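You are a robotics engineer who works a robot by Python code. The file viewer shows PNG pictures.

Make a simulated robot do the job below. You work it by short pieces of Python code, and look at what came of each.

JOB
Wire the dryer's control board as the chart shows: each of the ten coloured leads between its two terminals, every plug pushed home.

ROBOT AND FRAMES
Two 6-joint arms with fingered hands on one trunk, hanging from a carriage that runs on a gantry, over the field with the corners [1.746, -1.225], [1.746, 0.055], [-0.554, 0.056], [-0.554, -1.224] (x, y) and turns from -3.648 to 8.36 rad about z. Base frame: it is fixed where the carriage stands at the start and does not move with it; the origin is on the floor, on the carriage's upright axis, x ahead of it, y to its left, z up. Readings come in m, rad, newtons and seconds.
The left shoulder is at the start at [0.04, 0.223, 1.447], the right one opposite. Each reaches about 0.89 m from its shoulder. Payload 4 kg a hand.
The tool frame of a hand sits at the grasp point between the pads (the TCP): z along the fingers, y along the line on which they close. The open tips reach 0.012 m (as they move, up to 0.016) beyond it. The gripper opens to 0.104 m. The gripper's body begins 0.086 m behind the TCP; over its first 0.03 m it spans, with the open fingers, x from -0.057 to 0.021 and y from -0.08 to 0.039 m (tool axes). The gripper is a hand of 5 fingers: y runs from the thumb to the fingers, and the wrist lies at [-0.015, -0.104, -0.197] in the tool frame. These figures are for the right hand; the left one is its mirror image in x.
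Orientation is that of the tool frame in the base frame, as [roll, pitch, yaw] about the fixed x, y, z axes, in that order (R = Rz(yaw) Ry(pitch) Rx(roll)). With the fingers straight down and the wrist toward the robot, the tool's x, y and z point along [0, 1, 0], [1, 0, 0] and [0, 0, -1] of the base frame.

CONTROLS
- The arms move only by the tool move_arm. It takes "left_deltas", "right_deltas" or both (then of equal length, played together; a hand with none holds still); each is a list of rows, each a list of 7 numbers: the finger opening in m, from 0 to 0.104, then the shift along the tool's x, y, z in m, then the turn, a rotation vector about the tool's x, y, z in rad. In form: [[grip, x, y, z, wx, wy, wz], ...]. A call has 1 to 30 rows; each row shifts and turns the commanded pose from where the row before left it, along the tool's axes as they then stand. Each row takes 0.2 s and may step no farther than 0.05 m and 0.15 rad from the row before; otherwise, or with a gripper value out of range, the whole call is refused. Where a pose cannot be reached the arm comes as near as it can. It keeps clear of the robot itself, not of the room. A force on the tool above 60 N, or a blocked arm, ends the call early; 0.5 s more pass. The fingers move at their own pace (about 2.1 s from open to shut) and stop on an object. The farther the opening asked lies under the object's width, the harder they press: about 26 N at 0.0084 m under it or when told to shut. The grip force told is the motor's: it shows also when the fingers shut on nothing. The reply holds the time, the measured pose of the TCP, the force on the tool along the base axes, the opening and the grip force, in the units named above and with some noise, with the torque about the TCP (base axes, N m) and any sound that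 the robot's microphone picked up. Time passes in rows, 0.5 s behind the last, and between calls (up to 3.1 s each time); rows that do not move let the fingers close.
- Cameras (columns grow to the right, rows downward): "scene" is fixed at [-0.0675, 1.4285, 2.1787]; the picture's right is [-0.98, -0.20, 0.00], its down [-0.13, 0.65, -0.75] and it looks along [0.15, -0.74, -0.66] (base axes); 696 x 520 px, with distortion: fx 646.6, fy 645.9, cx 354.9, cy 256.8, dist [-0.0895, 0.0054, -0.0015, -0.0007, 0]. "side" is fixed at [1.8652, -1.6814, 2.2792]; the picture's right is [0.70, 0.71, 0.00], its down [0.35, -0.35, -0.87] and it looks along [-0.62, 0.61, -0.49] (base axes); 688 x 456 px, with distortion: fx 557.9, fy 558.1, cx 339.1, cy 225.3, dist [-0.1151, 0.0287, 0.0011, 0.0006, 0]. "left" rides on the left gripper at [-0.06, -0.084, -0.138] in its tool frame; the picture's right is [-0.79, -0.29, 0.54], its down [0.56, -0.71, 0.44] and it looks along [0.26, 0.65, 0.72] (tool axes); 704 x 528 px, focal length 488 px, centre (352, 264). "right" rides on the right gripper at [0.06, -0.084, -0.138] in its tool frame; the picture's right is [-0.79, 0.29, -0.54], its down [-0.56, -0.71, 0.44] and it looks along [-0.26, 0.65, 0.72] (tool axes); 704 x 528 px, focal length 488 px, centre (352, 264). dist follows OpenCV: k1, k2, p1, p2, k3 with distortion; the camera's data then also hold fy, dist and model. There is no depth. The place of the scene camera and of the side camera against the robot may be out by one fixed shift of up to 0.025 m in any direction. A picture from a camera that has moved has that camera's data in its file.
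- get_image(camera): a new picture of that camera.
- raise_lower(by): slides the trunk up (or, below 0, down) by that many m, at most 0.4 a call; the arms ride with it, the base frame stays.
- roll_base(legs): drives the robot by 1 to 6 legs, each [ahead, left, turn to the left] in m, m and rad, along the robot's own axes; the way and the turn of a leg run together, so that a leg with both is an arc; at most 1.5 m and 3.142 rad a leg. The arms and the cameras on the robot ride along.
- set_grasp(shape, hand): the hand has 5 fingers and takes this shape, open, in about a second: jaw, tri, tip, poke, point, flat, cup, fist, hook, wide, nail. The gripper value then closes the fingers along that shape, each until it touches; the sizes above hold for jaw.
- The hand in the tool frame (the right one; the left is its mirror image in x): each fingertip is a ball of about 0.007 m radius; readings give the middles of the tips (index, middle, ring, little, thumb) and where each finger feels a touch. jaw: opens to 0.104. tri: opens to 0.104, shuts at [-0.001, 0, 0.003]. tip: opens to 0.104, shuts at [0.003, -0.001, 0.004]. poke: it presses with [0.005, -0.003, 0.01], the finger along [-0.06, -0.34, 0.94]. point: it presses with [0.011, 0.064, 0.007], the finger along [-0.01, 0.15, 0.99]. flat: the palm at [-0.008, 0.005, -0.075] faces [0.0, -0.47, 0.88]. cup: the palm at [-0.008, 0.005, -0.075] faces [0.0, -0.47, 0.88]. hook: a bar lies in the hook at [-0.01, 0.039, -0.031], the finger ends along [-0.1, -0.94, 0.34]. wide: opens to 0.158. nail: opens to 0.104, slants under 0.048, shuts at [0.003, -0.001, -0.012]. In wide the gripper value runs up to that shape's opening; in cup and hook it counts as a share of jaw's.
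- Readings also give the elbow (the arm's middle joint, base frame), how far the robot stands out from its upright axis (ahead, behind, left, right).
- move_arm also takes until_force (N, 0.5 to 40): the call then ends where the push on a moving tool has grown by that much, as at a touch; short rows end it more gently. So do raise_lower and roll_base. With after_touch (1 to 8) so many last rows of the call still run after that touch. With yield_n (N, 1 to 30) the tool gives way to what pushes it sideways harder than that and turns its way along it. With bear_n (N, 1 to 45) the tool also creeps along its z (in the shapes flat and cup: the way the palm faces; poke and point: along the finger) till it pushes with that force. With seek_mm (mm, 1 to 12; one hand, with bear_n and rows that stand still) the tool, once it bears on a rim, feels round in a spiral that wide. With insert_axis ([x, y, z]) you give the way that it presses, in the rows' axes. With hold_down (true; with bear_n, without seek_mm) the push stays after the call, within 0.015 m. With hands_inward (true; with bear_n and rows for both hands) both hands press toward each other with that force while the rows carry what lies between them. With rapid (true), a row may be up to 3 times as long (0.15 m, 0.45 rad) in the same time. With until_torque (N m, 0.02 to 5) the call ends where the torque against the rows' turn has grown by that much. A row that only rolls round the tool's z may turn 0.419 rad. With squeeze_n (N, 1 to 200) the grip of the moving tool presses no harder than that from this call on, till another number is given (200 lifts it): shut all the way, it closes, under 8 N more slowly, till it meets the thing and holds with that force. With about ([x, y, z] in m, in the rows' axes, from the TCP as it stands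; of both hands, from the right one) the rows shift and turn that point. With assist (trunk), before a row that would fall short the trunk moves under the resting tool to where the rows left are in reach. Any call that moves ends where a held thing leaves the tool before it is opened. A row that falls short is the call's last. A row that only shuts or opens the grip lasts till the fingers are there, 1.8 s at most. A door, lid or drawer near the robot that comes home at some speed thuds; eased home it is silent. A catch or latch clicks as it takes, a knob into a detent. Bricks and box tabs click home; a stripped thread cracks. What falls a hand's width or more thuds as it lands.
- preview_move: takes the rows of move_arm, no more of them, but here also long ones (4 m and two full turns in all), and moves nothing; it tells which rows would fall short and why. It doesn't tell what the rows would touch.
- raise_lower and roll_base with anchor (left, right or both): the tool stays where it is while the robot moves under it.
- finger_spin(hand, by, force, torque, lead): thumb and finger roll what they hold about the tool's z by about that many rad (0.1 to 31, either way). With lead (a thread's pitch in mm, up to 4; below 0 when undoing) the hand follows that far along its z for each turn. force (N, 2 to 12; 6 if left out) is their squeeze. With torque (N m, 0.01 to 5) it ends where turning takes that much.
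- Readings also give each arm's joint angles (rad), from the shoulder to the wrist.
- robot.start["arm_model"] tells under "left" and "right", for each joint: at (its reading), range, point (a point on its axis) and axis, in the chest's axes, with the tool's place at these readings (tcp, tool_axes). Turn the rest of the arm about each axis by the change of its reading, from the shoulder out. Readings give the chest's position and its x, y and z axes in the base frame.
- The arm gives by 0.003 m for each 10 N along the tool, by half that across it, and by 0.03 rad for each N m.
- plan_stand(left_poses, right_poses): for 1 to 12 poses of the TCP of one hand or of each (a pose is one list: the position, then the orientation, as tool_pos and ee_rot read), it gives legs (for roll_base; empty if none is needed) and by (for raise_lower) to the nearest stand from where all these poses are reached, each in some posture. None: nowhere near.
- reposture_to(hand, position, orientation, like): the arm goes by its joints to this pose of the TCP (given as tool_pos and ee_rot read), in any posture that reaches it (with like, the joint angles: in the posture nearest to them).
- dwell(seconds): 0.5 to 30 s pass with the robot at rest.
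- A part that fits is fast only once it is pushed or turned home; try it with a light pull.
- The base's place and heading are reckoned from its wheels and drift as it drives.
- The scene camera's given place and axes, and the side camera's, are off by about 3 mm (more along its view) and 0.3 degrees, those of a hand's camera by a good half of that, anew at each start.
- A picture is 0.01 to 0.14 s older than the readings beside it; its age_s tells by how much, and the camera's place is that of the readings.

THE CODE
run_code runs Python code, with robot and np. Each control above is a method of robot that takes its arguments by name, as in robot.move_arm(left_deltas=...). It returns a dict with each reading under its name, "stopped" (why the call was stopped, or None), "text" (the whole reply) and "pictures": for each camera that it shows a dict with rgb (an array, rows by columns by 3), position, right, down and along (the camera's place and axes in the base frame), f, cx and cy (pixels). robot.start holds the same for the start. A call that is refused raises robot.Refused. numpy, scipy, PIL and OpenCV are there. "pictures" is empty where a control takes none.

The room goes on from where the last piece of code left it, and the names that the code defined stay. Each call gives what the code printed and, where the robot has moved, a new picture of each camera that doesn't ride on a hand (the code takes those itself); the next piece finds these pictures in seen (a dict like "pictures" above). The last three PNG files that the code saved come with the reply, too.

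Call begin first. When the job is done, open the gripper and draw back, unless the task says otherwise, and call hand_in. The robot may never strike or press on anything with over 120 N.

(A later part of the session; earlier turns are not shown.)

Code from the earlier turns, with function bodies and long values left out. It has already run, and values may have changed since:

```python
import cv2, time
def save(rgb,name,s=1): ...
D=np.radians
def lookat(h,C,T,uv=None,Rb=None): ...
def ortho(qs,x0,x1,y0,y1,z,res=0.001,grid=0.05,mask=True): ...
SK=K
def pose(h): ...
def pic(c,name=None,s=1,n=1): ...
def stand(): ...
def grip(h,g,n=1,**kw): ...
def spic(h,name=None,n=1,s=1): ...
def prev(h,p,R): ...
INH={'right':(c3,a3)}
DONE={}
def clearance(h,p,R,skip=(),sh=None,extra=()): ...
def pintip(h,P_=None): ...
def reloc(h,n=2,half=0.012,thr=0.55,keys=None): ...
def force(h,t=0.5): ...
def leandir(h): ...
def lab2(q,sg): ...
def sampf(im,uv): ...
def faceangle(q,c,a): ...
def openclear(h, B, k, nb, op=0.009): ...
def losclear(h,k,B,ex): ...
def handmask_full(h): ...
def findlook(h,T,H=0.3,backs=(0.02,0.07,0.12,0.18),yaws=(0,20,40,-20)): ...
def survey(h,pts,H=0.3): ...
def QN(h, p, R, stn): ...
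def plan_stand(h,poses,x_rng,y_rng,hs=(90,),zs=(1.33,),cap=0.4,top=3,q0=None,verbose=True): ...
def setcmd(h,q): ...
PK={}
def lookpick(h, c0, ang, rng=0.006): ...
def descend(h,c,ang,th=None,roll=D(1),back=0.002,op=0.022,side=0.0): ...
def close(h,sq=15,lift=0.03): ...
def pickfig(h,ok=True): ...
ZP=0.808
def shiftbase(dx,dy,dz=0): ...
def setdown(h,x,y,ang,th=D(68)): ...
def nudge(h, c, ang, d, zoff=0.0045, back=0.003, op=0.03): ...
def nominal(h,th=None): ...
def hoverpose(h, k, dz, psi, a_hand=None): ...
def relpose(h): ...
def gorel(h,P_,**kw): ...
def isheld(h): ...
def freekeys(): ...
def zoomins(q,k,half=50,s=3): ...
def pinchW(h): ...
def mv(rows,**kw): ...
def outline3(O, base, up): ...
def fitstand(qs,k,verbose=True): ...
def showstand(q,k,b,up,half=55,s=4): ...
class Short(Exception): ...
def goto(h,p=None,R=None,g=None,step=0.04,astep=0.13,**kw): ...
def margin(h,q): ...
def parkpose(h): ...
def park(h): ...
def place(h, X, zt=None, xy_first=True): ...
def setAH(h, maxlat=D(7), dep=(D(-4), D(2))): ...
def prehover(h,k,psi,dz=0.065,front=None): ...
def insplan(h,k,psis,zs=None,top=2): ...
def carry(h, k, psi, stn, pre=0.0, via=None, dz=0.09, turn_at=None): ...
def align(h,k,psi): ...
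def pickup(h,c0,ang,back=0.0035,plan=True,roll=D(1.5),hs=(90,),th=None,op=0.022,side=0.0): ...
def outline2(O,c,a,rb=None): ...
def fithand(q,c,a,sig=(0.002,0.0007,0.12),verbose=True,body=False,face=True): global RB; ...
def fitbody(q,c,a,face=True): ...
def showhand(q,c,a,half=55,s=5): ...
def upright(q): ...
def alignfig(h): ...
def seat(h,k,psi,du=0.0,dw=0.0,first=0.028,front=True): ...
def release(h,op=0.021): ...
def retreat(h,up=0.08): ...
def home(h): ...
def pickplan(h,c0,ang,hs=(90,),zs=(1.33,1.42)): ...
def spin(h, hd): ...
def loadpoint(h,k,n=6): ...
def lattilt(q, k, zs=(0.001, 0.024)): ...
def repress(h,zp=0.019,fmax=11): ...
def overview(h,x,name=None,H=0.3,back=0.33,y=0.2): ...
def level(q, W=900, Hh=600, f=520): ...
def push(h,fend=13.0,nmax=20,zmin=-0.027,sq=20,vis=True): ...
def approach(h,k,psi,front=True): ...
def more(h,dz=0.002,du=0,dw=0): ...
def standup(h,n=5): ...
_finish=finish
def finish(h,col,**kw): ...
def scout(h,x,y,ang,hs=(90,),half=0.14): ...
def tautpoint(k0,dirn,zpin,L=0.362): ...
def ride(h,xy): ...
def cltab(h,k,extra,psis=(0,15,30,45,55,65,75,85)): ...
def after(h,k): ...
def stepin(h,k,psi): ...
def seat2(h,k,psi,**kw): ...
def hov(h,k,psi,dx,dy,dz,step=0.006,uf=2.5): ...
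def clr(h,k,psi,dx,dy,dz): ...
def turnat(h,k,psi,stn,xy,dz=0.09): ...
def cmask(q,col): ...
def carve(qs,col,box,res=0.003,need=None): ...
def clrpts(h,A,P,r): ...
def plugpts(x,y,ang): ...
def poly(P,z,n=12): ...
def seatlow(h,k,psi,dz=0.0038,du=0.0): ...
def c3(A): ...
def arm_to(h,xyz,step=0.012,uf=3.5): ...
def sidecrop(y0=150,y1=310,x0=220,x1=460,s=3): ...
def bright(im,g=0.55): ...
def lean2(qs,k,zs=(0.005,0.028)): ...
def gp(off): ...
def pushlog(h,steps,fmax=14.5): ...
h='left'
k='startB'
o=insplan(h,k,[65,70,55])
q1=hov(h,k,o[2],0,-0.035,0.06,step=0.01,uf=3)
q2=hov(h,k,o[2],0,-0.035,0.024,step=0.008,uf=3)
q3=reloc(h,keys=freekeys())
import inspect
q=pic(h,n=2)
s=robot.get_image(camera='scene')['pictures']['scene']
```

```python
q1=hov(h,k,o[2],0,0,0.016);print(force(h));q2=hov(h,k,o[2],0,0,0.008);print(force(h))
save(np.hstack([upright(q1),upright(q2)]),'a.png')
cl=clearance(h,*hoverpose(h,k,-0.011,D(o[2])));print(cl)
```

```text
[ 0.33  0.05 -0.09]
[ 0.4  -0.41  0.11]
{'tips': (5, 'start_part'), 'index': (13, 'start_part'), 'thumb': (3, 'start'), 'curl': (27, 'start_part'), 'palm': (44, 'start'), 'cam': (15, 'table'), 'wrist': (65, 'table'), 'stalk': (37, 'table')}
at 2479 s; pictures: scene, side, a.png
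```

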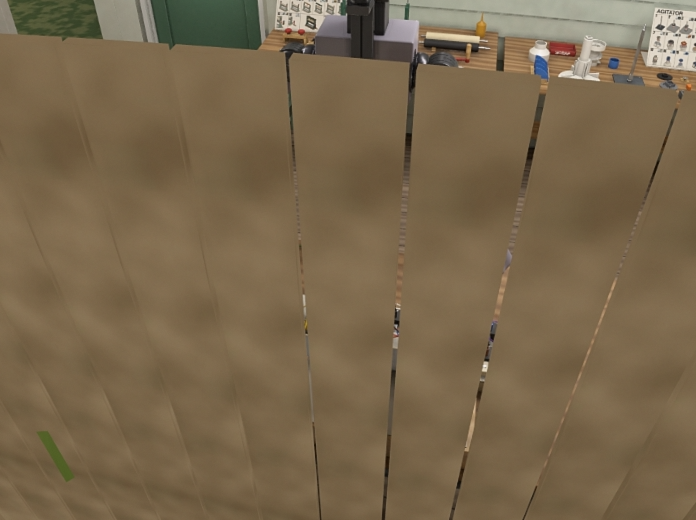

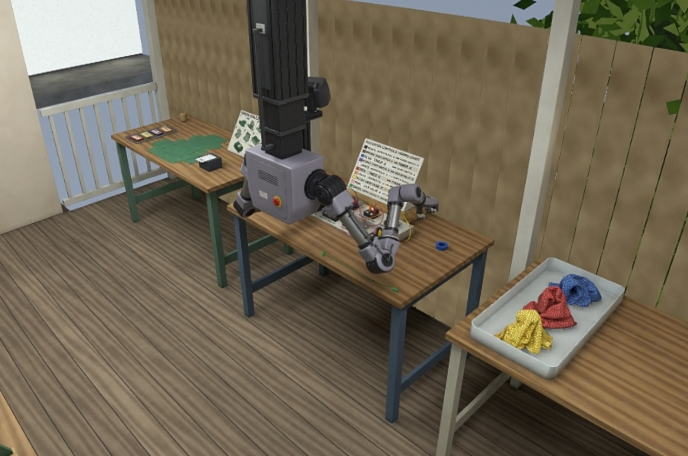

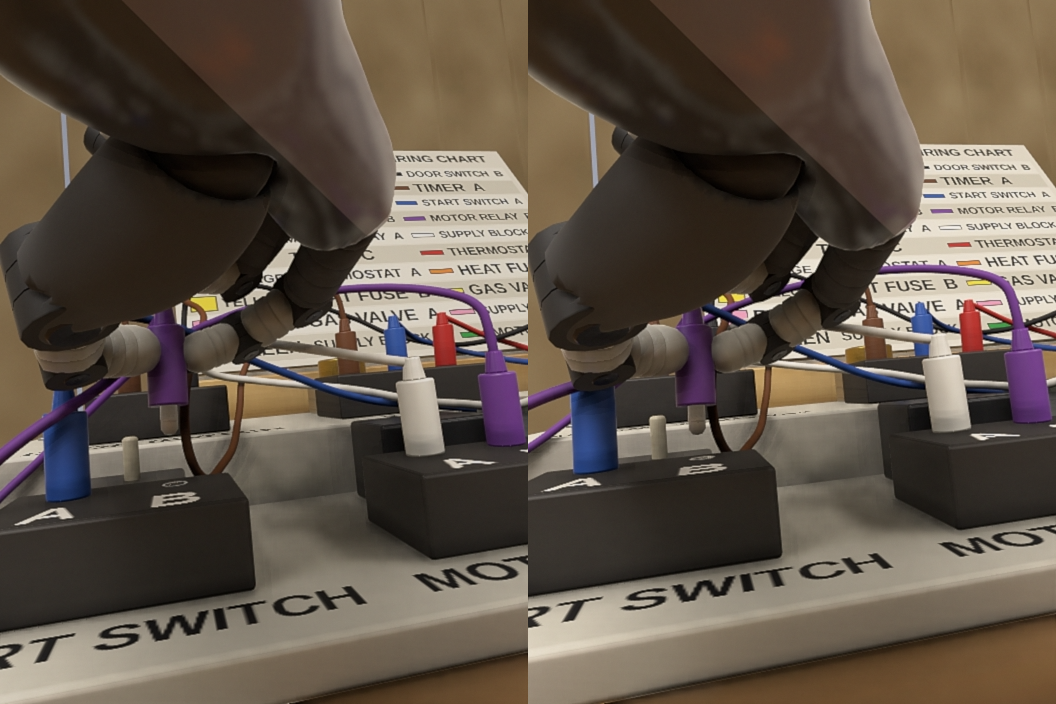

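```python
seat2(h,k,o[2])
```

```text
clearance [(3, 'thumb', 'start'), (5, 'tips', 'start_part'), (13, 'index', 'start_part'), (15, 'cam', 'table')]
register: no rings
  inhand ang [-0.2 -0.8] score 3.07 face 3.7 rb 6.12 c [-5.3 -5.3 -8.9] a [-0.865 -0.319  0.387]
  seat force u,w,z [0.3 0.  2.4] F0 [0.22 0.04 0.29] tilt u,w deg [-8.8 -0.6] slip -0.9 tip [-0.5  0.8 -2.6]
at 2484 s; pictures: scene, side, m.png
```

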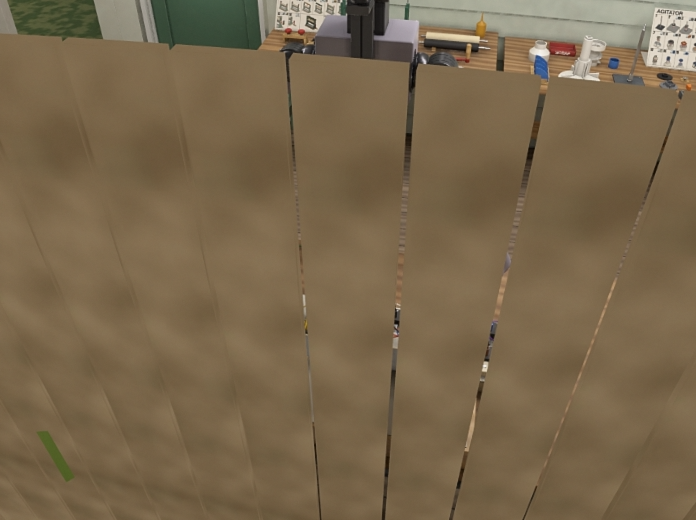

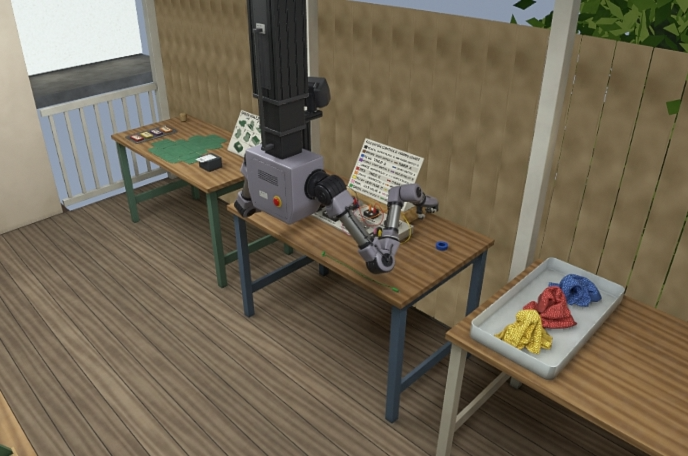

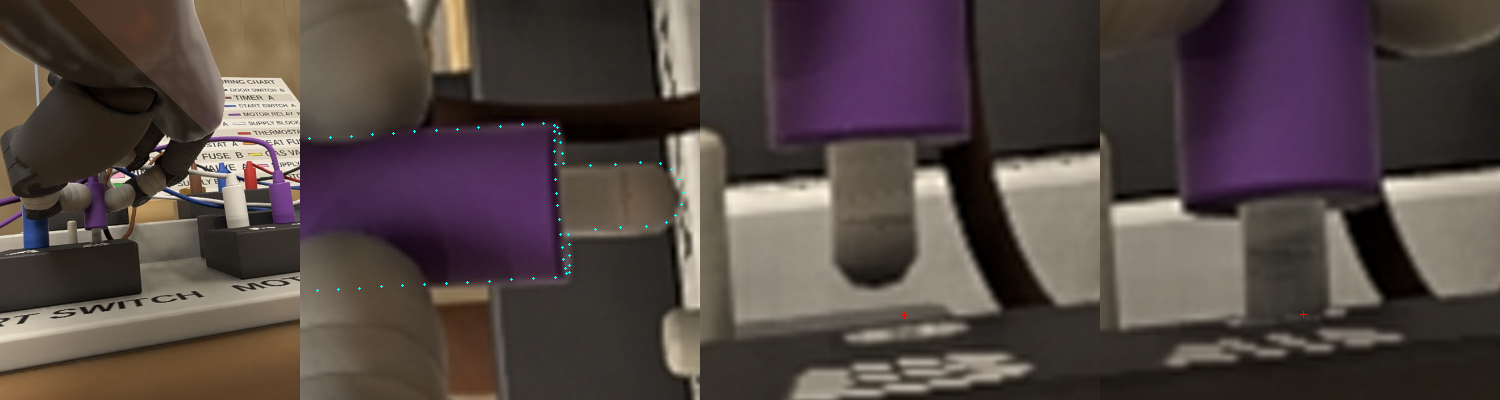

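```python
q=pic(h,n=2);INH[h]=fitbody(q,*fitbody(q,*INH[h]));standup(h,n=3)
q2=pic(h,n=2);c,a=fitbody(q2,*INH[h]);aw=q2['tool'][1]@a;print(np.degrees([aw@PK['u'],aw@PK['w']]),force(h)-PK['F0'],(pinchW(h)-SK[k])*1e3,(q2['position']-SK[k])*1e3)
save(np.hstack([zoomins(q,k,40,5),zoomins(q2,k,40,5),showhand(q2,c,a,50,4)]),'m.png')
```

```text
standup t(-8,-1) F(0.5,0.1,2.4) | t(-6,-0) F(1.1,0.1,2.4) | t(-4,-0) F(1.7,-0.5,2.8)
[-0.7689  1.156 ] [0.4  1.38 2.43] [ 1.2342 -1.7469 23.1537] [   1.3288 -163.2915    7.966 ]
at 2488 s; pictures: scene, side, m.png
```

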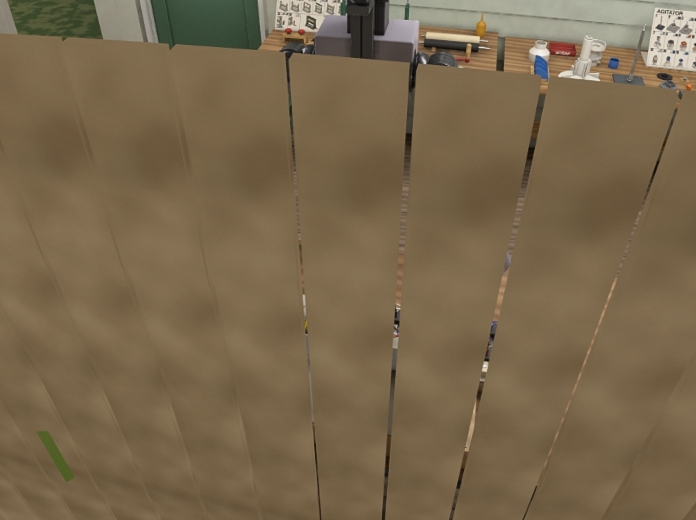

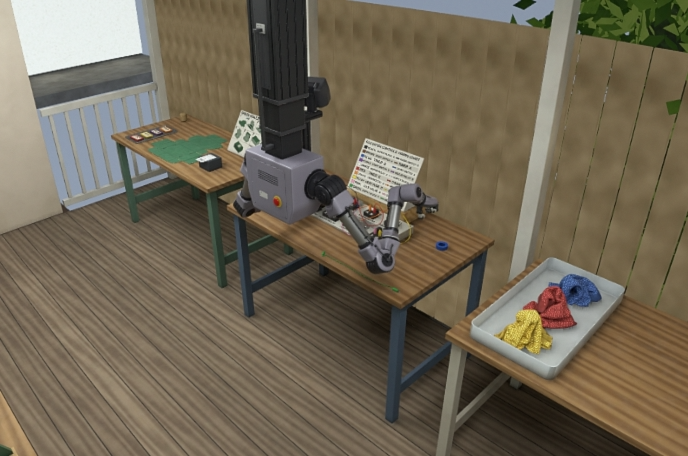

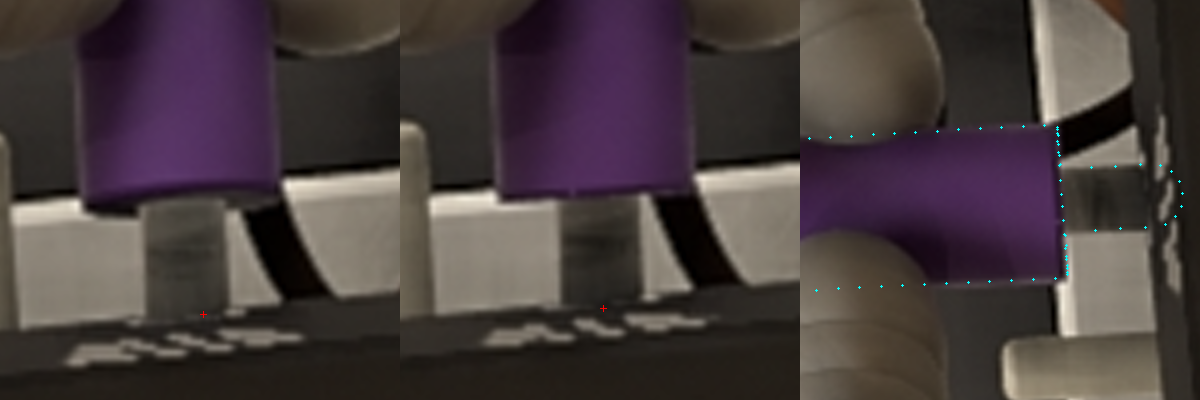

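```python
grip(h,0.0,1,squeeze_n=20)
ims=pushlog(h,[(-0.4,0.2,1.5),(-0.4,0,1.5),(-0.4,0,1.5),(-0.3,0,1.5),(-0.3,0,1.5),(-0.2,0,1.5)],fmax=13)
save(np.hstack([zoomins(x,k,40,4) for x in ims[-5:]]),'m.png')
```

```text
(-0.4,0.2,1.5) F(1.2,-0.9,4.7) z22.5 | (-0.4,0.0,1.5) F(1.3,-0.6,6.7) z21.4 | (-0.4,0.0,1.5) F(1.7,-0.5,7.8) z19.9 | (-0.3,0.0,1.5) F(1.5,-1.0,9.8) z19.2 | (-0.3,0.0,1.5) F(1.5,0.0,8.4) z17.0 | (-0.2,0.0,1.5) F(1.5,0.2,8.3) z15.1
at 2497 s; pictures: scene, side, m.png
```

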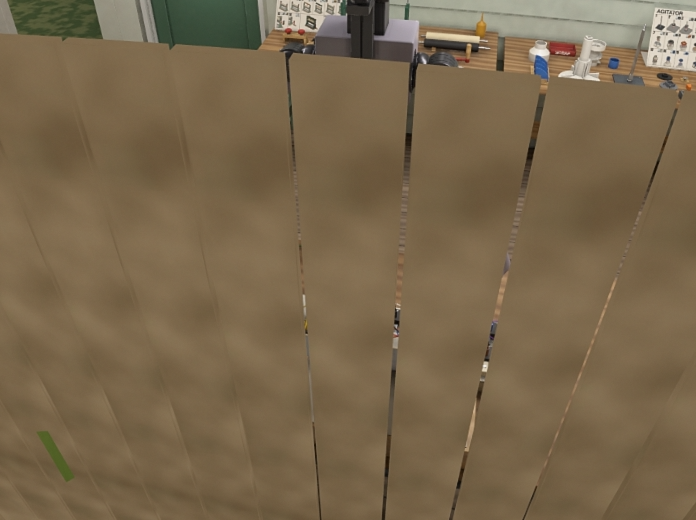

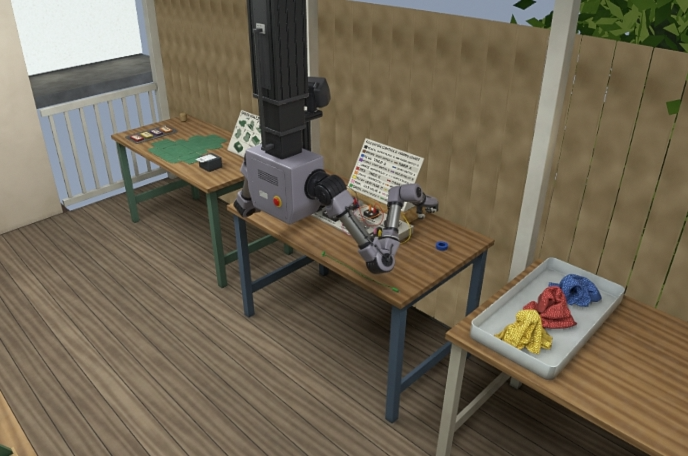

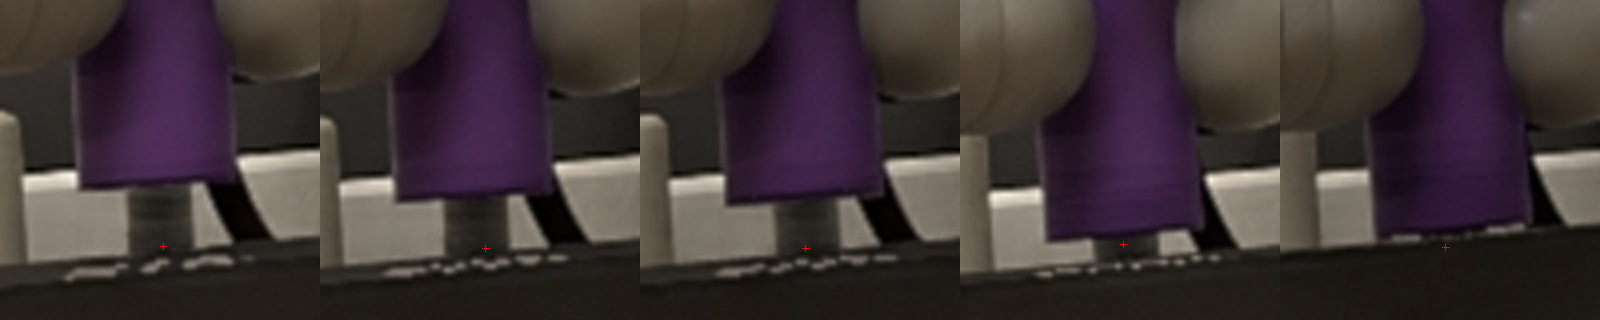

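```python
ims=pushlog(h,[(0,0,1.2)]*6,fmax=13.2)
q=release(h);DONE[k]='purple';print('side lean',np.degrees(lattilt(q,k)))
save(np.hstack([zoomins(ims[-1],k,40,5),zoomins(q,k,40,5),cv2.resize(upright(q),(300,400))]),'m.png')
```

```text
(0.0,0.0,1.2) F(1.3,0.3,8.9) z14.8 | (0.0,0.0,1.2) F(0.2,-1.0,12.1) z15.5 | (0.0,0.0,1.2) F(0.8,-0.6,14.0) z15.3
side lean -0.8975385692852811
at 2506 s; pictures: scene, side, m.png
```

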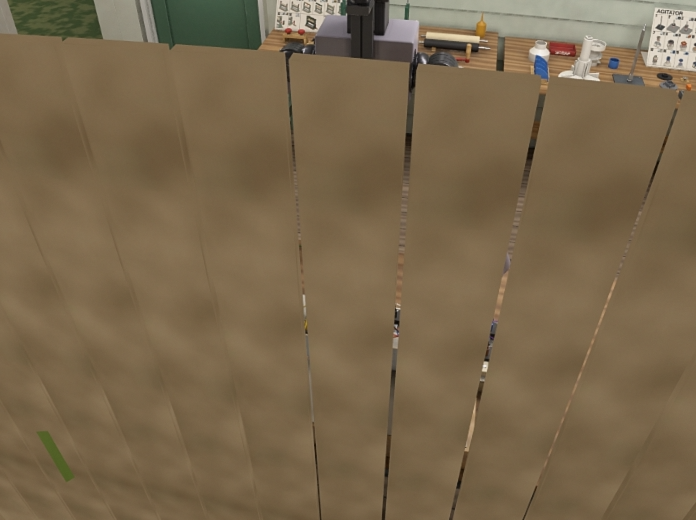

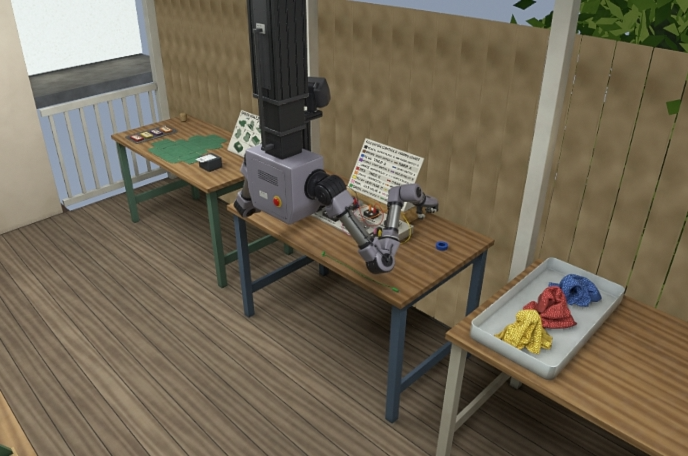

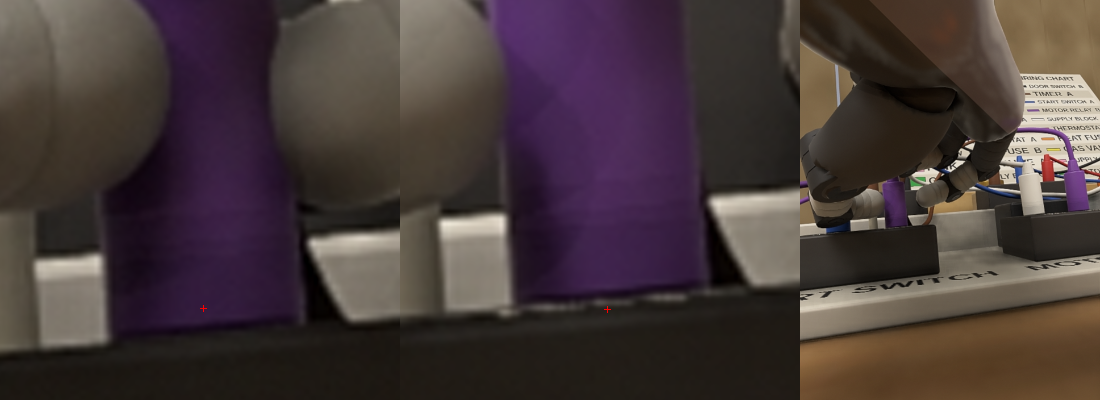

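```python
after(h,k)
```

```text
startB base mm [-0.3 -0.1 -0.9] lean x,y deg [-1.3 -2.2] 3.33
at 2522 s; pictures: scene, side, a.png
```

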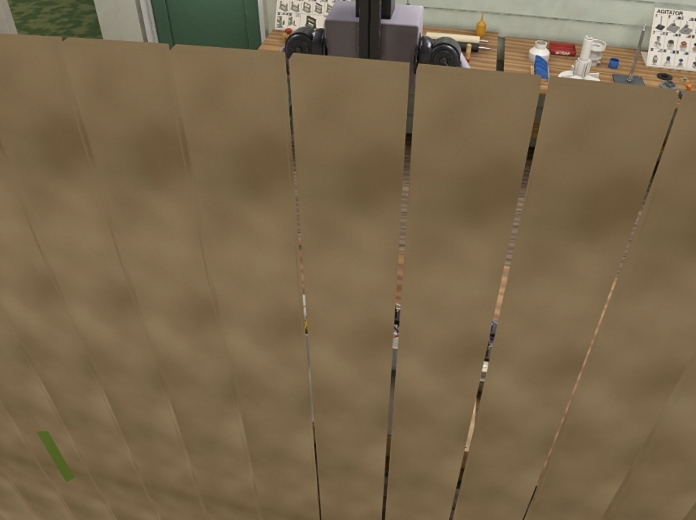

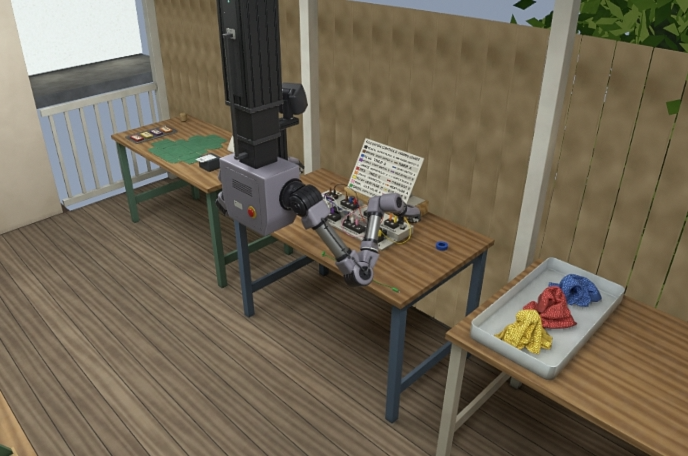

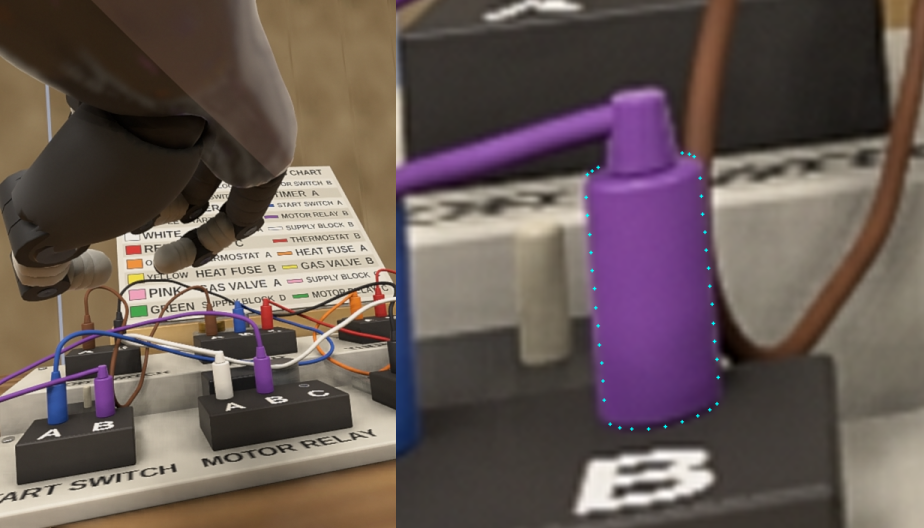

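```python
print(stand(), pose('left')[0], pose('right')[0])
```

```text
[ 0.2476 -0.5186  1.5902  1.3305] [-0.122  -0.0258  1.0918] [ 0.6007 -0.0137  1.0893]
at 2522 s; pictures: none, as the robot has not moved
```

```python
h='left'
V=scout(h,0.62,-0.098,D(2),half=0.14)
print(stand(), pose('right')[0])
```

```text
stand [ 0.93 -0.63  1.57  1.33] margin 0.43 q [ 0.11  0.26  0.    1.51  0.53 -0.96  0.36]
  stand [ 1.   -0.7   1.57  1.33] margin 0.51 q [ 0.41  0.34  0.    1.07  0.72 -0.9   0.14]
[ 0.9387 -0.6266  1.5941  1.3297] [ 1.2888 -0.1193  1.0908]
at 2528 s; pictures: scene, side, m.png
```

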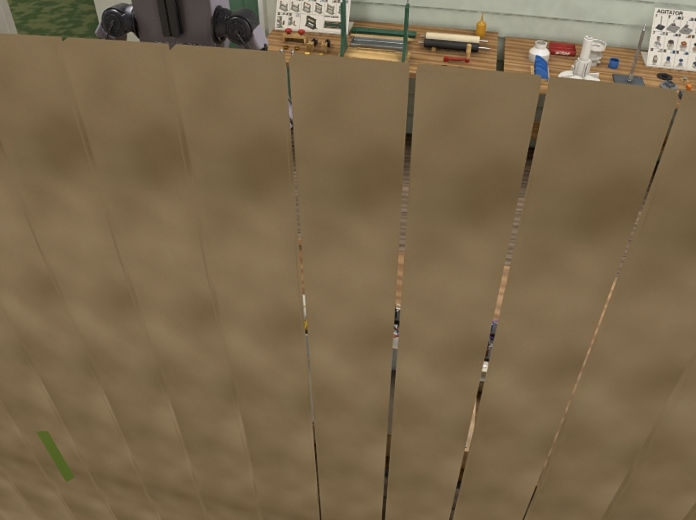

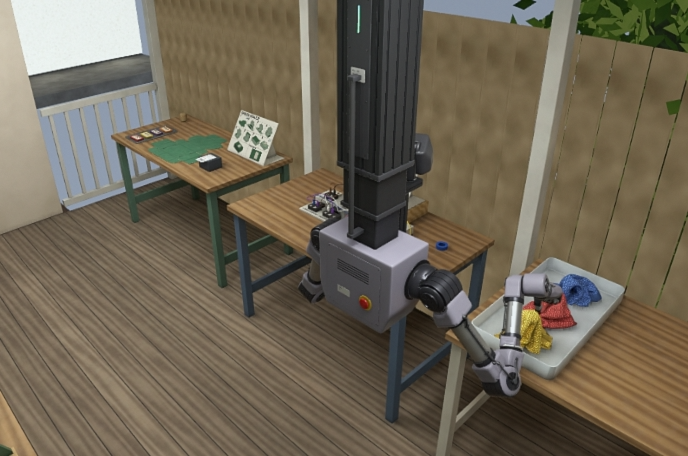

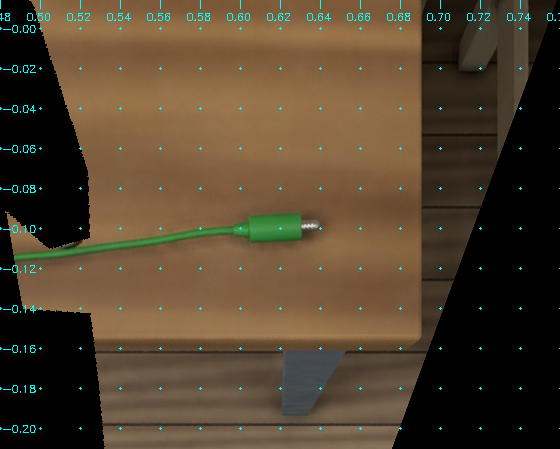

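```python
pickup(h,(0.617,-0.099),D(2),plan=False,op=0.020,th=D(63))
```

```text
plug [ 0.6186 -0.1005  0.808 ] 4.4 6.4
STOPPED: stopped in row 11 (left hand): the force on the tool changed by as much as was asked; the commanded pose now lies on the row's line, as far along as the tool got
  F [0.6, -0.4, 1.2] w 0.0205 gf 0.0 tips [-0.0065, 0.0163, -0.0124] [-0.0003, -0.0184, -0.0131] [('left_touch', [None, None, None, None, [0.0043, -0.0119, -0.0065]])]
  tips z 0.8087 0.8087
  F [1.2, -2.6, 6.4] w 0.0084 gf 14.9 tips [-0.0072, 0.0086, -0.013] [0.0007, -0.0122, -0.0136] [('left_touch', [[-0.0047, 0.0039, -0.0117], None, None, None, [0.0006, -0.0085, -0.0091]])]
  F [0.0, -0.4, 0.2] w 0.0076 gf 6.1 tips [-0.0064, 0.0089, -0.0121] [0.0007, -0.0122, -0.0136] [('left_touch', [[-0.0047, 0.0041, -0.0124], None, None, None, [-0.0011, -0.0079, -0.0126]])]
  inhand ang [-1.3 -2.7] score 2.82 face 0.1 rb 6.16 c [-6.4 -4.2 -8.2] a [-0.856 -0.286  0.432]
at 2543 s; pictures: scene, side, m.png
```

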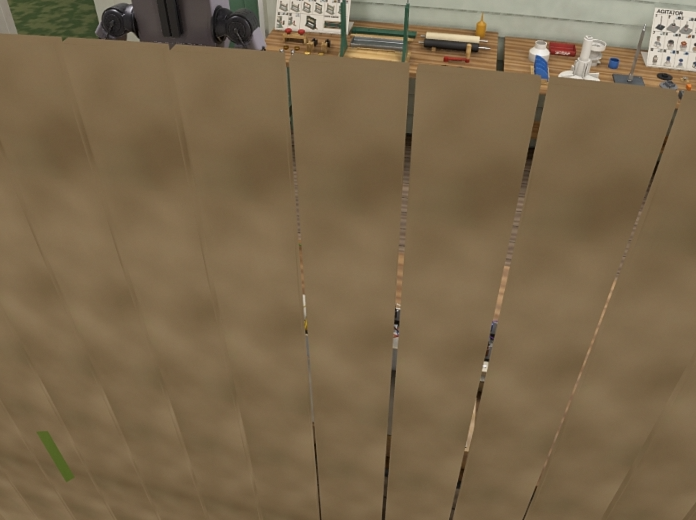

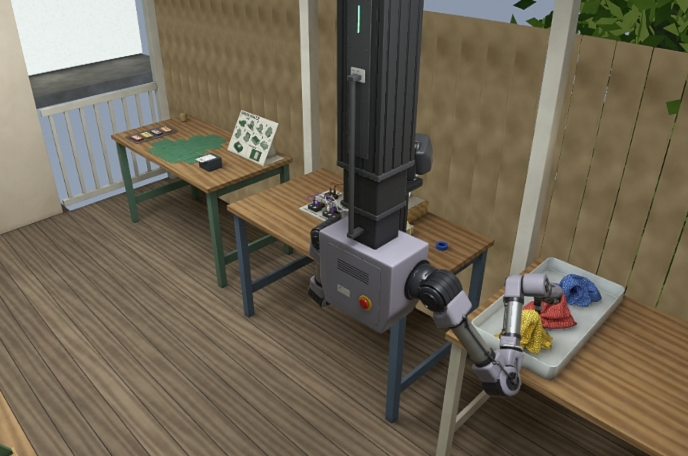

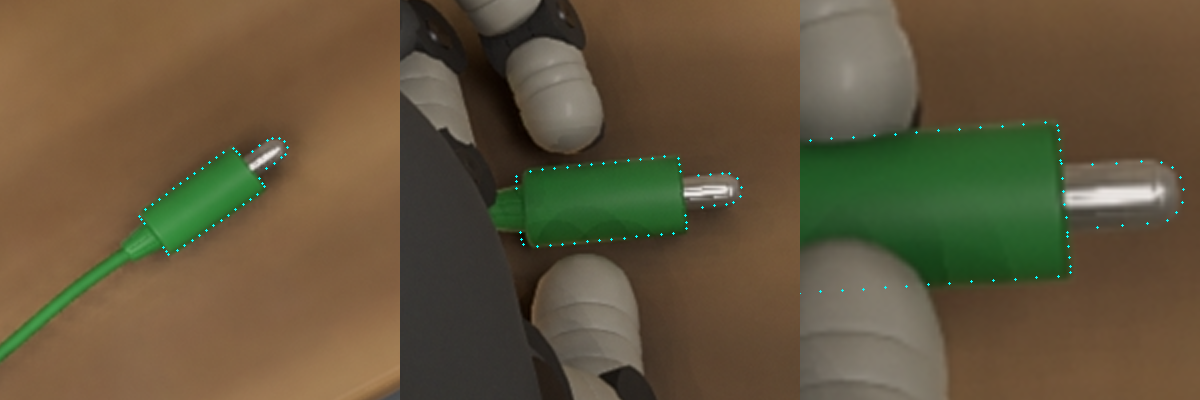

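```python
print(pintip(h))
ride(h,(0.60,0.0))
arm_to(h,(0.60,0.0,0.98))
ride(h,(0.56,0.03))
arm_to(h,(0.56,0.03,1.04))
print(pintip(h),stand(),force(h),isheld(h))
q=spic(h);save(q['rgb'],'a.png')
```

```text
[ 0.6446 -0.0998  0.9131]
[0.5595 0.0293 1.042 ] [ 0.8567 -0.498   1.594   1.3297] [-0.01 -0.46 -0.01] True
at 2555 s; pictures: scene, side, a.png
```

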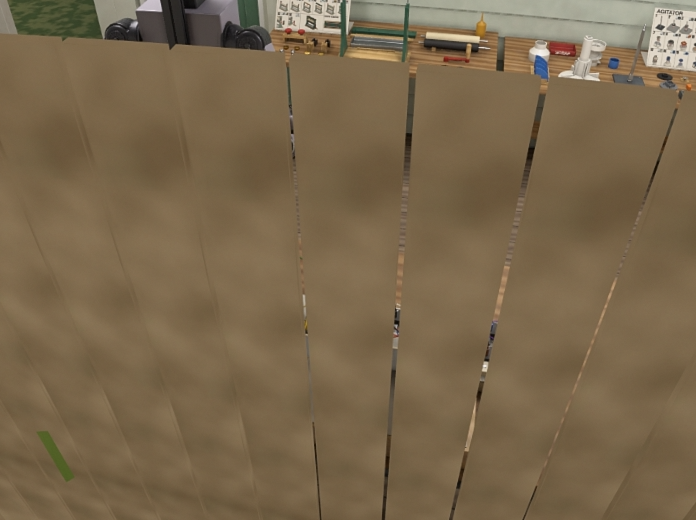

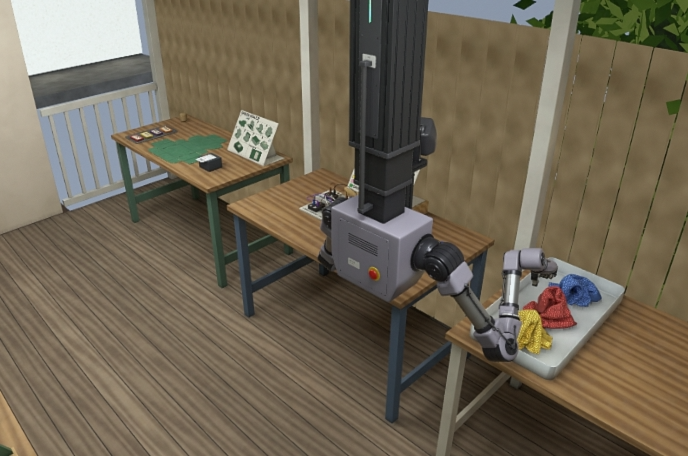

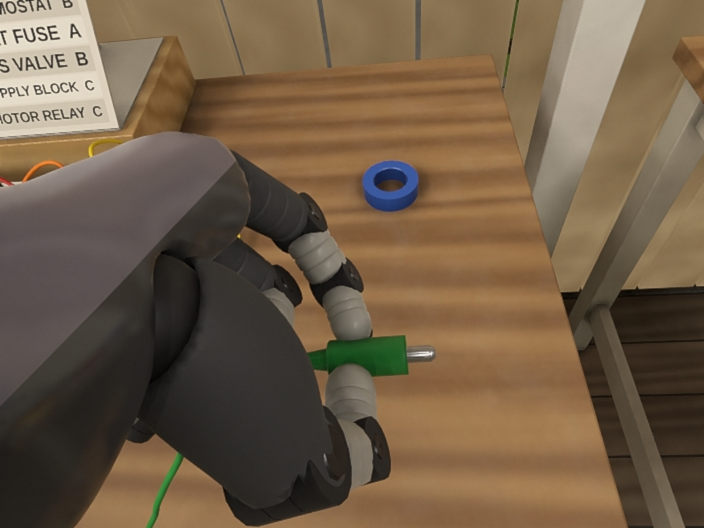

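```python
ims=[]
for xy in [(0.40,0.02),(0.25,0.0),(0.10,-0.01)]:
    ride(h,xy);q=spic(h);ims.append(cv2.resize(q['rgb'],(528,396)));print(force(h))
save(np.hstack(ims),'a.png');save(sidecrop(),'b.png')
```

```text
[ 0.17  0.3  -0.03]
[ 0.45  0.21 -0.32]
[-0.01  0.06 -0.11]
at 2565 s; pictures: scene, side, a.png, b.png
```

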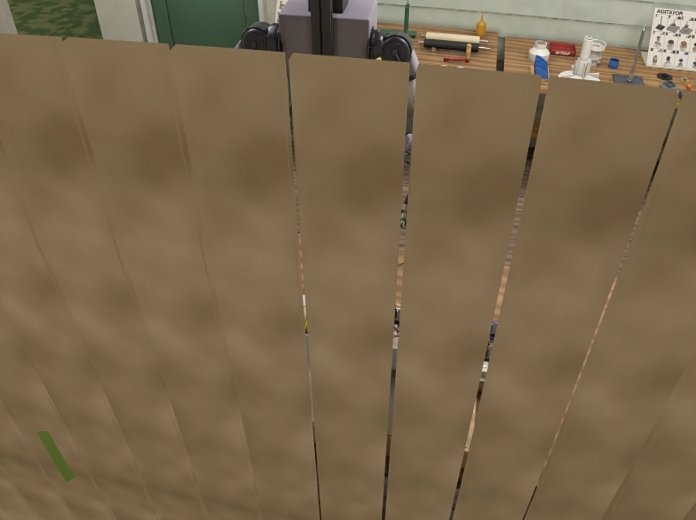

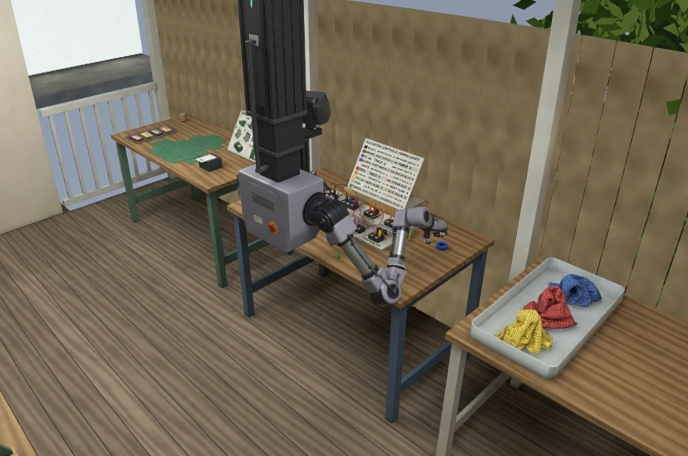

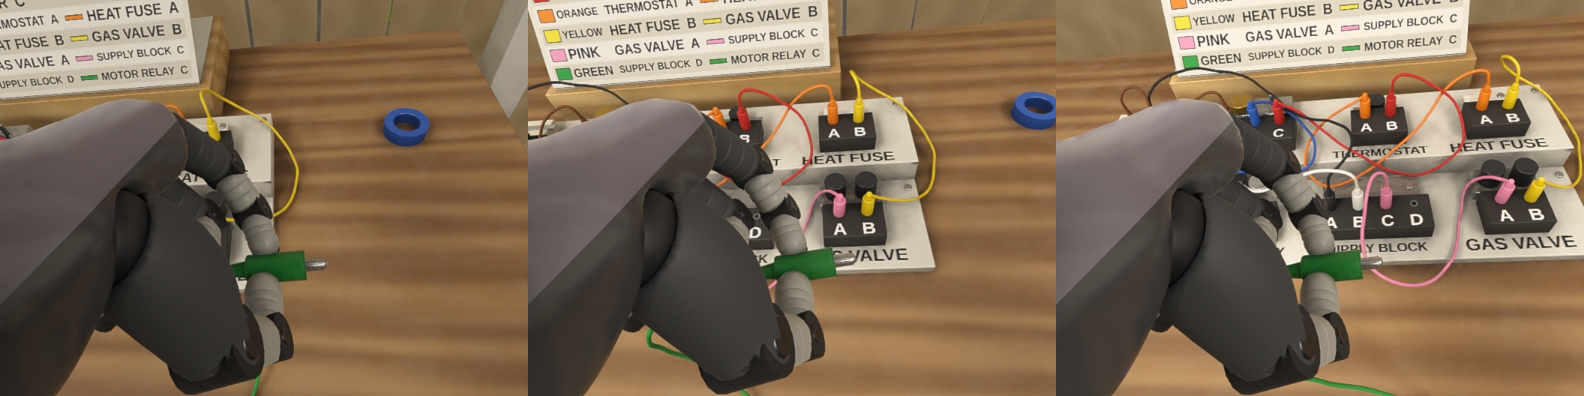

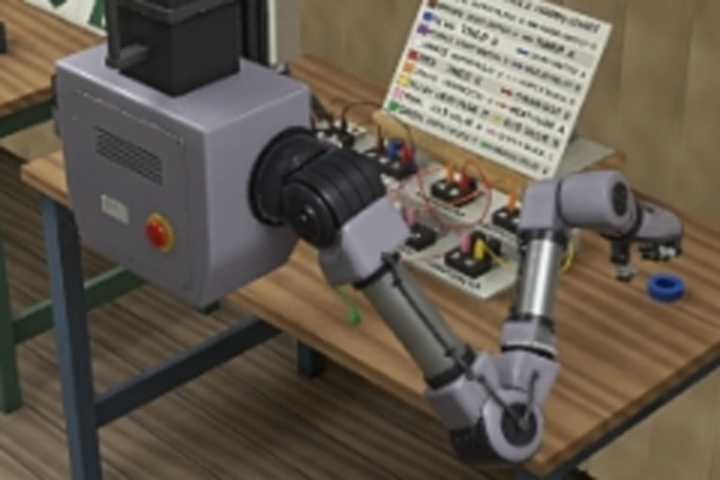

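```python
ims=[]
for xy in [(-0.04,0.0),(-0.17,-0.01)]:
    ride(h,xy);q=spic(h,n=2);ims.append(q);print(force(h))
save(np.hstack([x['rgb'] for x in ims]),'a.png');save(sidecrop(),'b.png')
save(ortho([ims[-1]],-0.2,0.25,-0.17,0.15,ZP,res=0.0007,grid=0.02),'m.png')
```

```text
[ 0.19 -0.3  -0.22]
[-0.03  0.03 -0.1 ]
at 2572 s; pictures: scene, side, a.png, b.png, m.png
```

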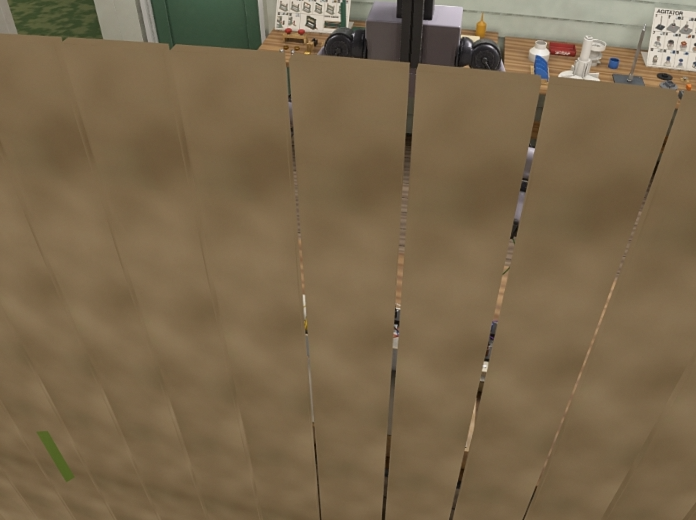

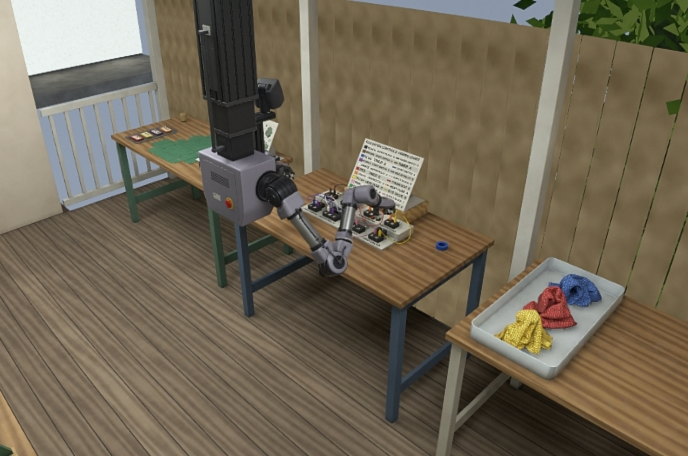

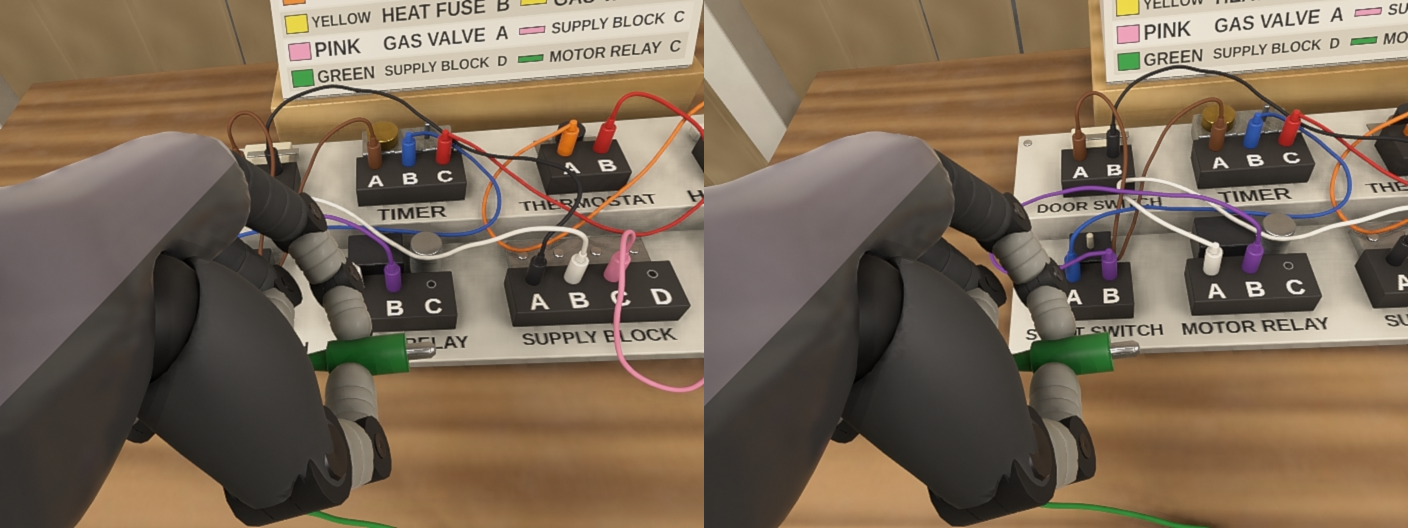

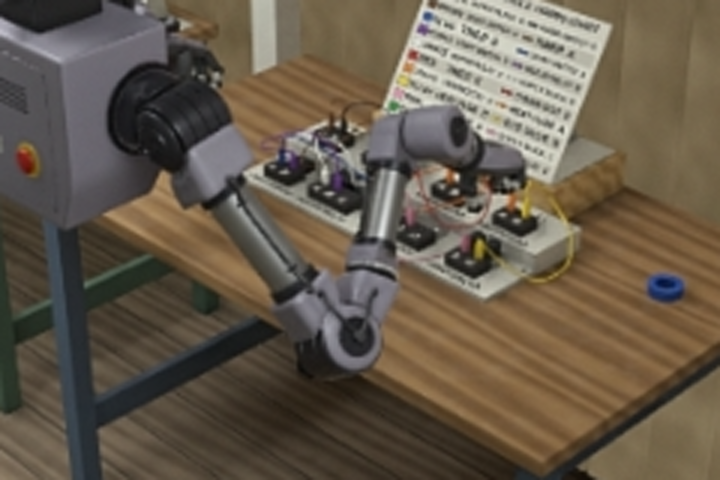

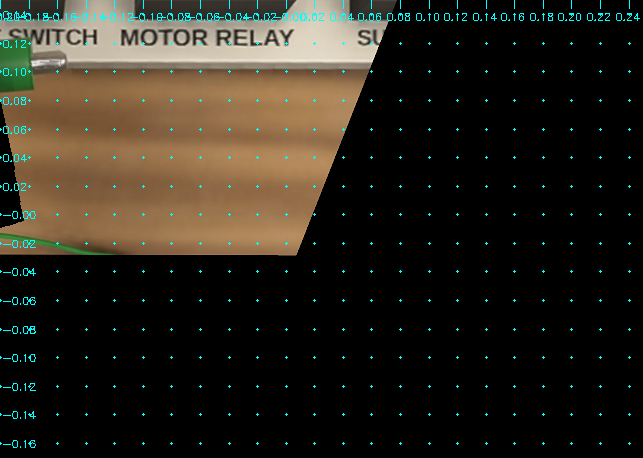

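```python
arm_to(h,(-0.16,-0.01,0.95))
k='supD';o=insplan(h,k,[65,70,55])
print(pose('right')[0],stand())
```

```text
psi -70 stand [ 0.49 -0.41  1.57  1.33] margin 0.36 q [ 0.03  0.3   0.    1.56  1.22 -0.41 -2.02]
  psi -70 stand [ 0.49 -0.47  1.57  1.33] margin 0.4 q [ 0.22  0.27  0.    1.33  1.29 -0.45 -2.14]
[ 0.4773 -0.0313  1.0899] [ 0.1258 -0.5372  1.5921  1.3299]
at 2576 s; pictures: scene, side
```

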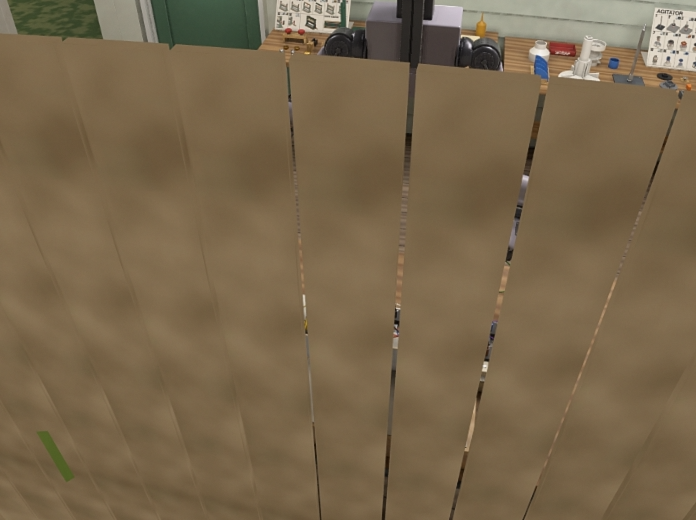

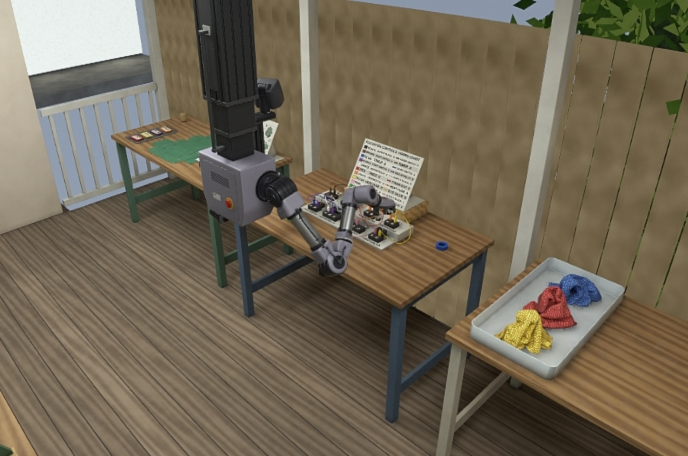

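```python
B=lookat('right',[0.2,-0.17,1.17],[0.0,-0.03,0.81]);t=prev('right',*B);print(t,B[0])
if 'every' in t:
    goto('right',*B);q=spic('right',n=2);save(q['rgb'],'a.png')
    save(ortho([q],-0.25,0.25,-0.17,0.15,ZP,res=0.0007,grid=0.02),'m.png')
```

```text
right hand would fall short: row 3, 4 (row 3: the arm would meet the robot's body; short by 0.038 m and 0.07 rad; the last pose is in reach with the trunk moved by -0.05 m; with assist the robot looks for a place from which the rows are in reach) [ 0.1907 -0.1132  1.0076]
at 2577 s; pictures: scene, side
```

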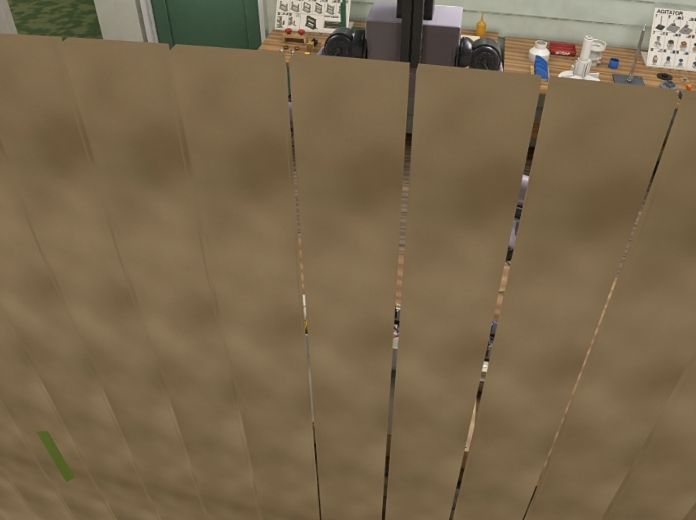

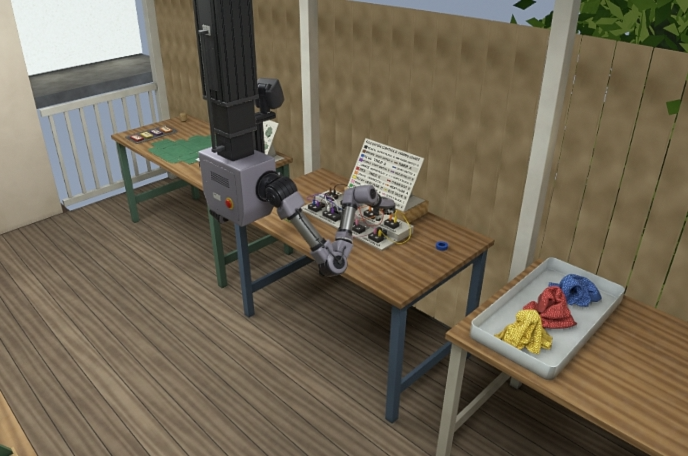

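```python
for C in [[0.3,-0.1,1.17],[0.28,-0.05,1.2],[0.35,-0.08,1.2],[0.4,-0.08,1.2]]:
    B=lookat('right',C,[0.0,-0.03,0.81]);t=prev('right',*B);print(t[:80],B[0])
    if 'every' in t:
        goto('right',*B);q=spic('right',n=2);save(q['rgb'],'a.png')
        save(ortho([q],-0.25,0.25,-0.17,0.15,ZP,res=0.0007,grid=0.02),'m.png');break
```

```text
every row is in reach [ 0.2556 -0.0672  1.0067]
at 2580 s; pictures: scene, side, a.png, m.png
```

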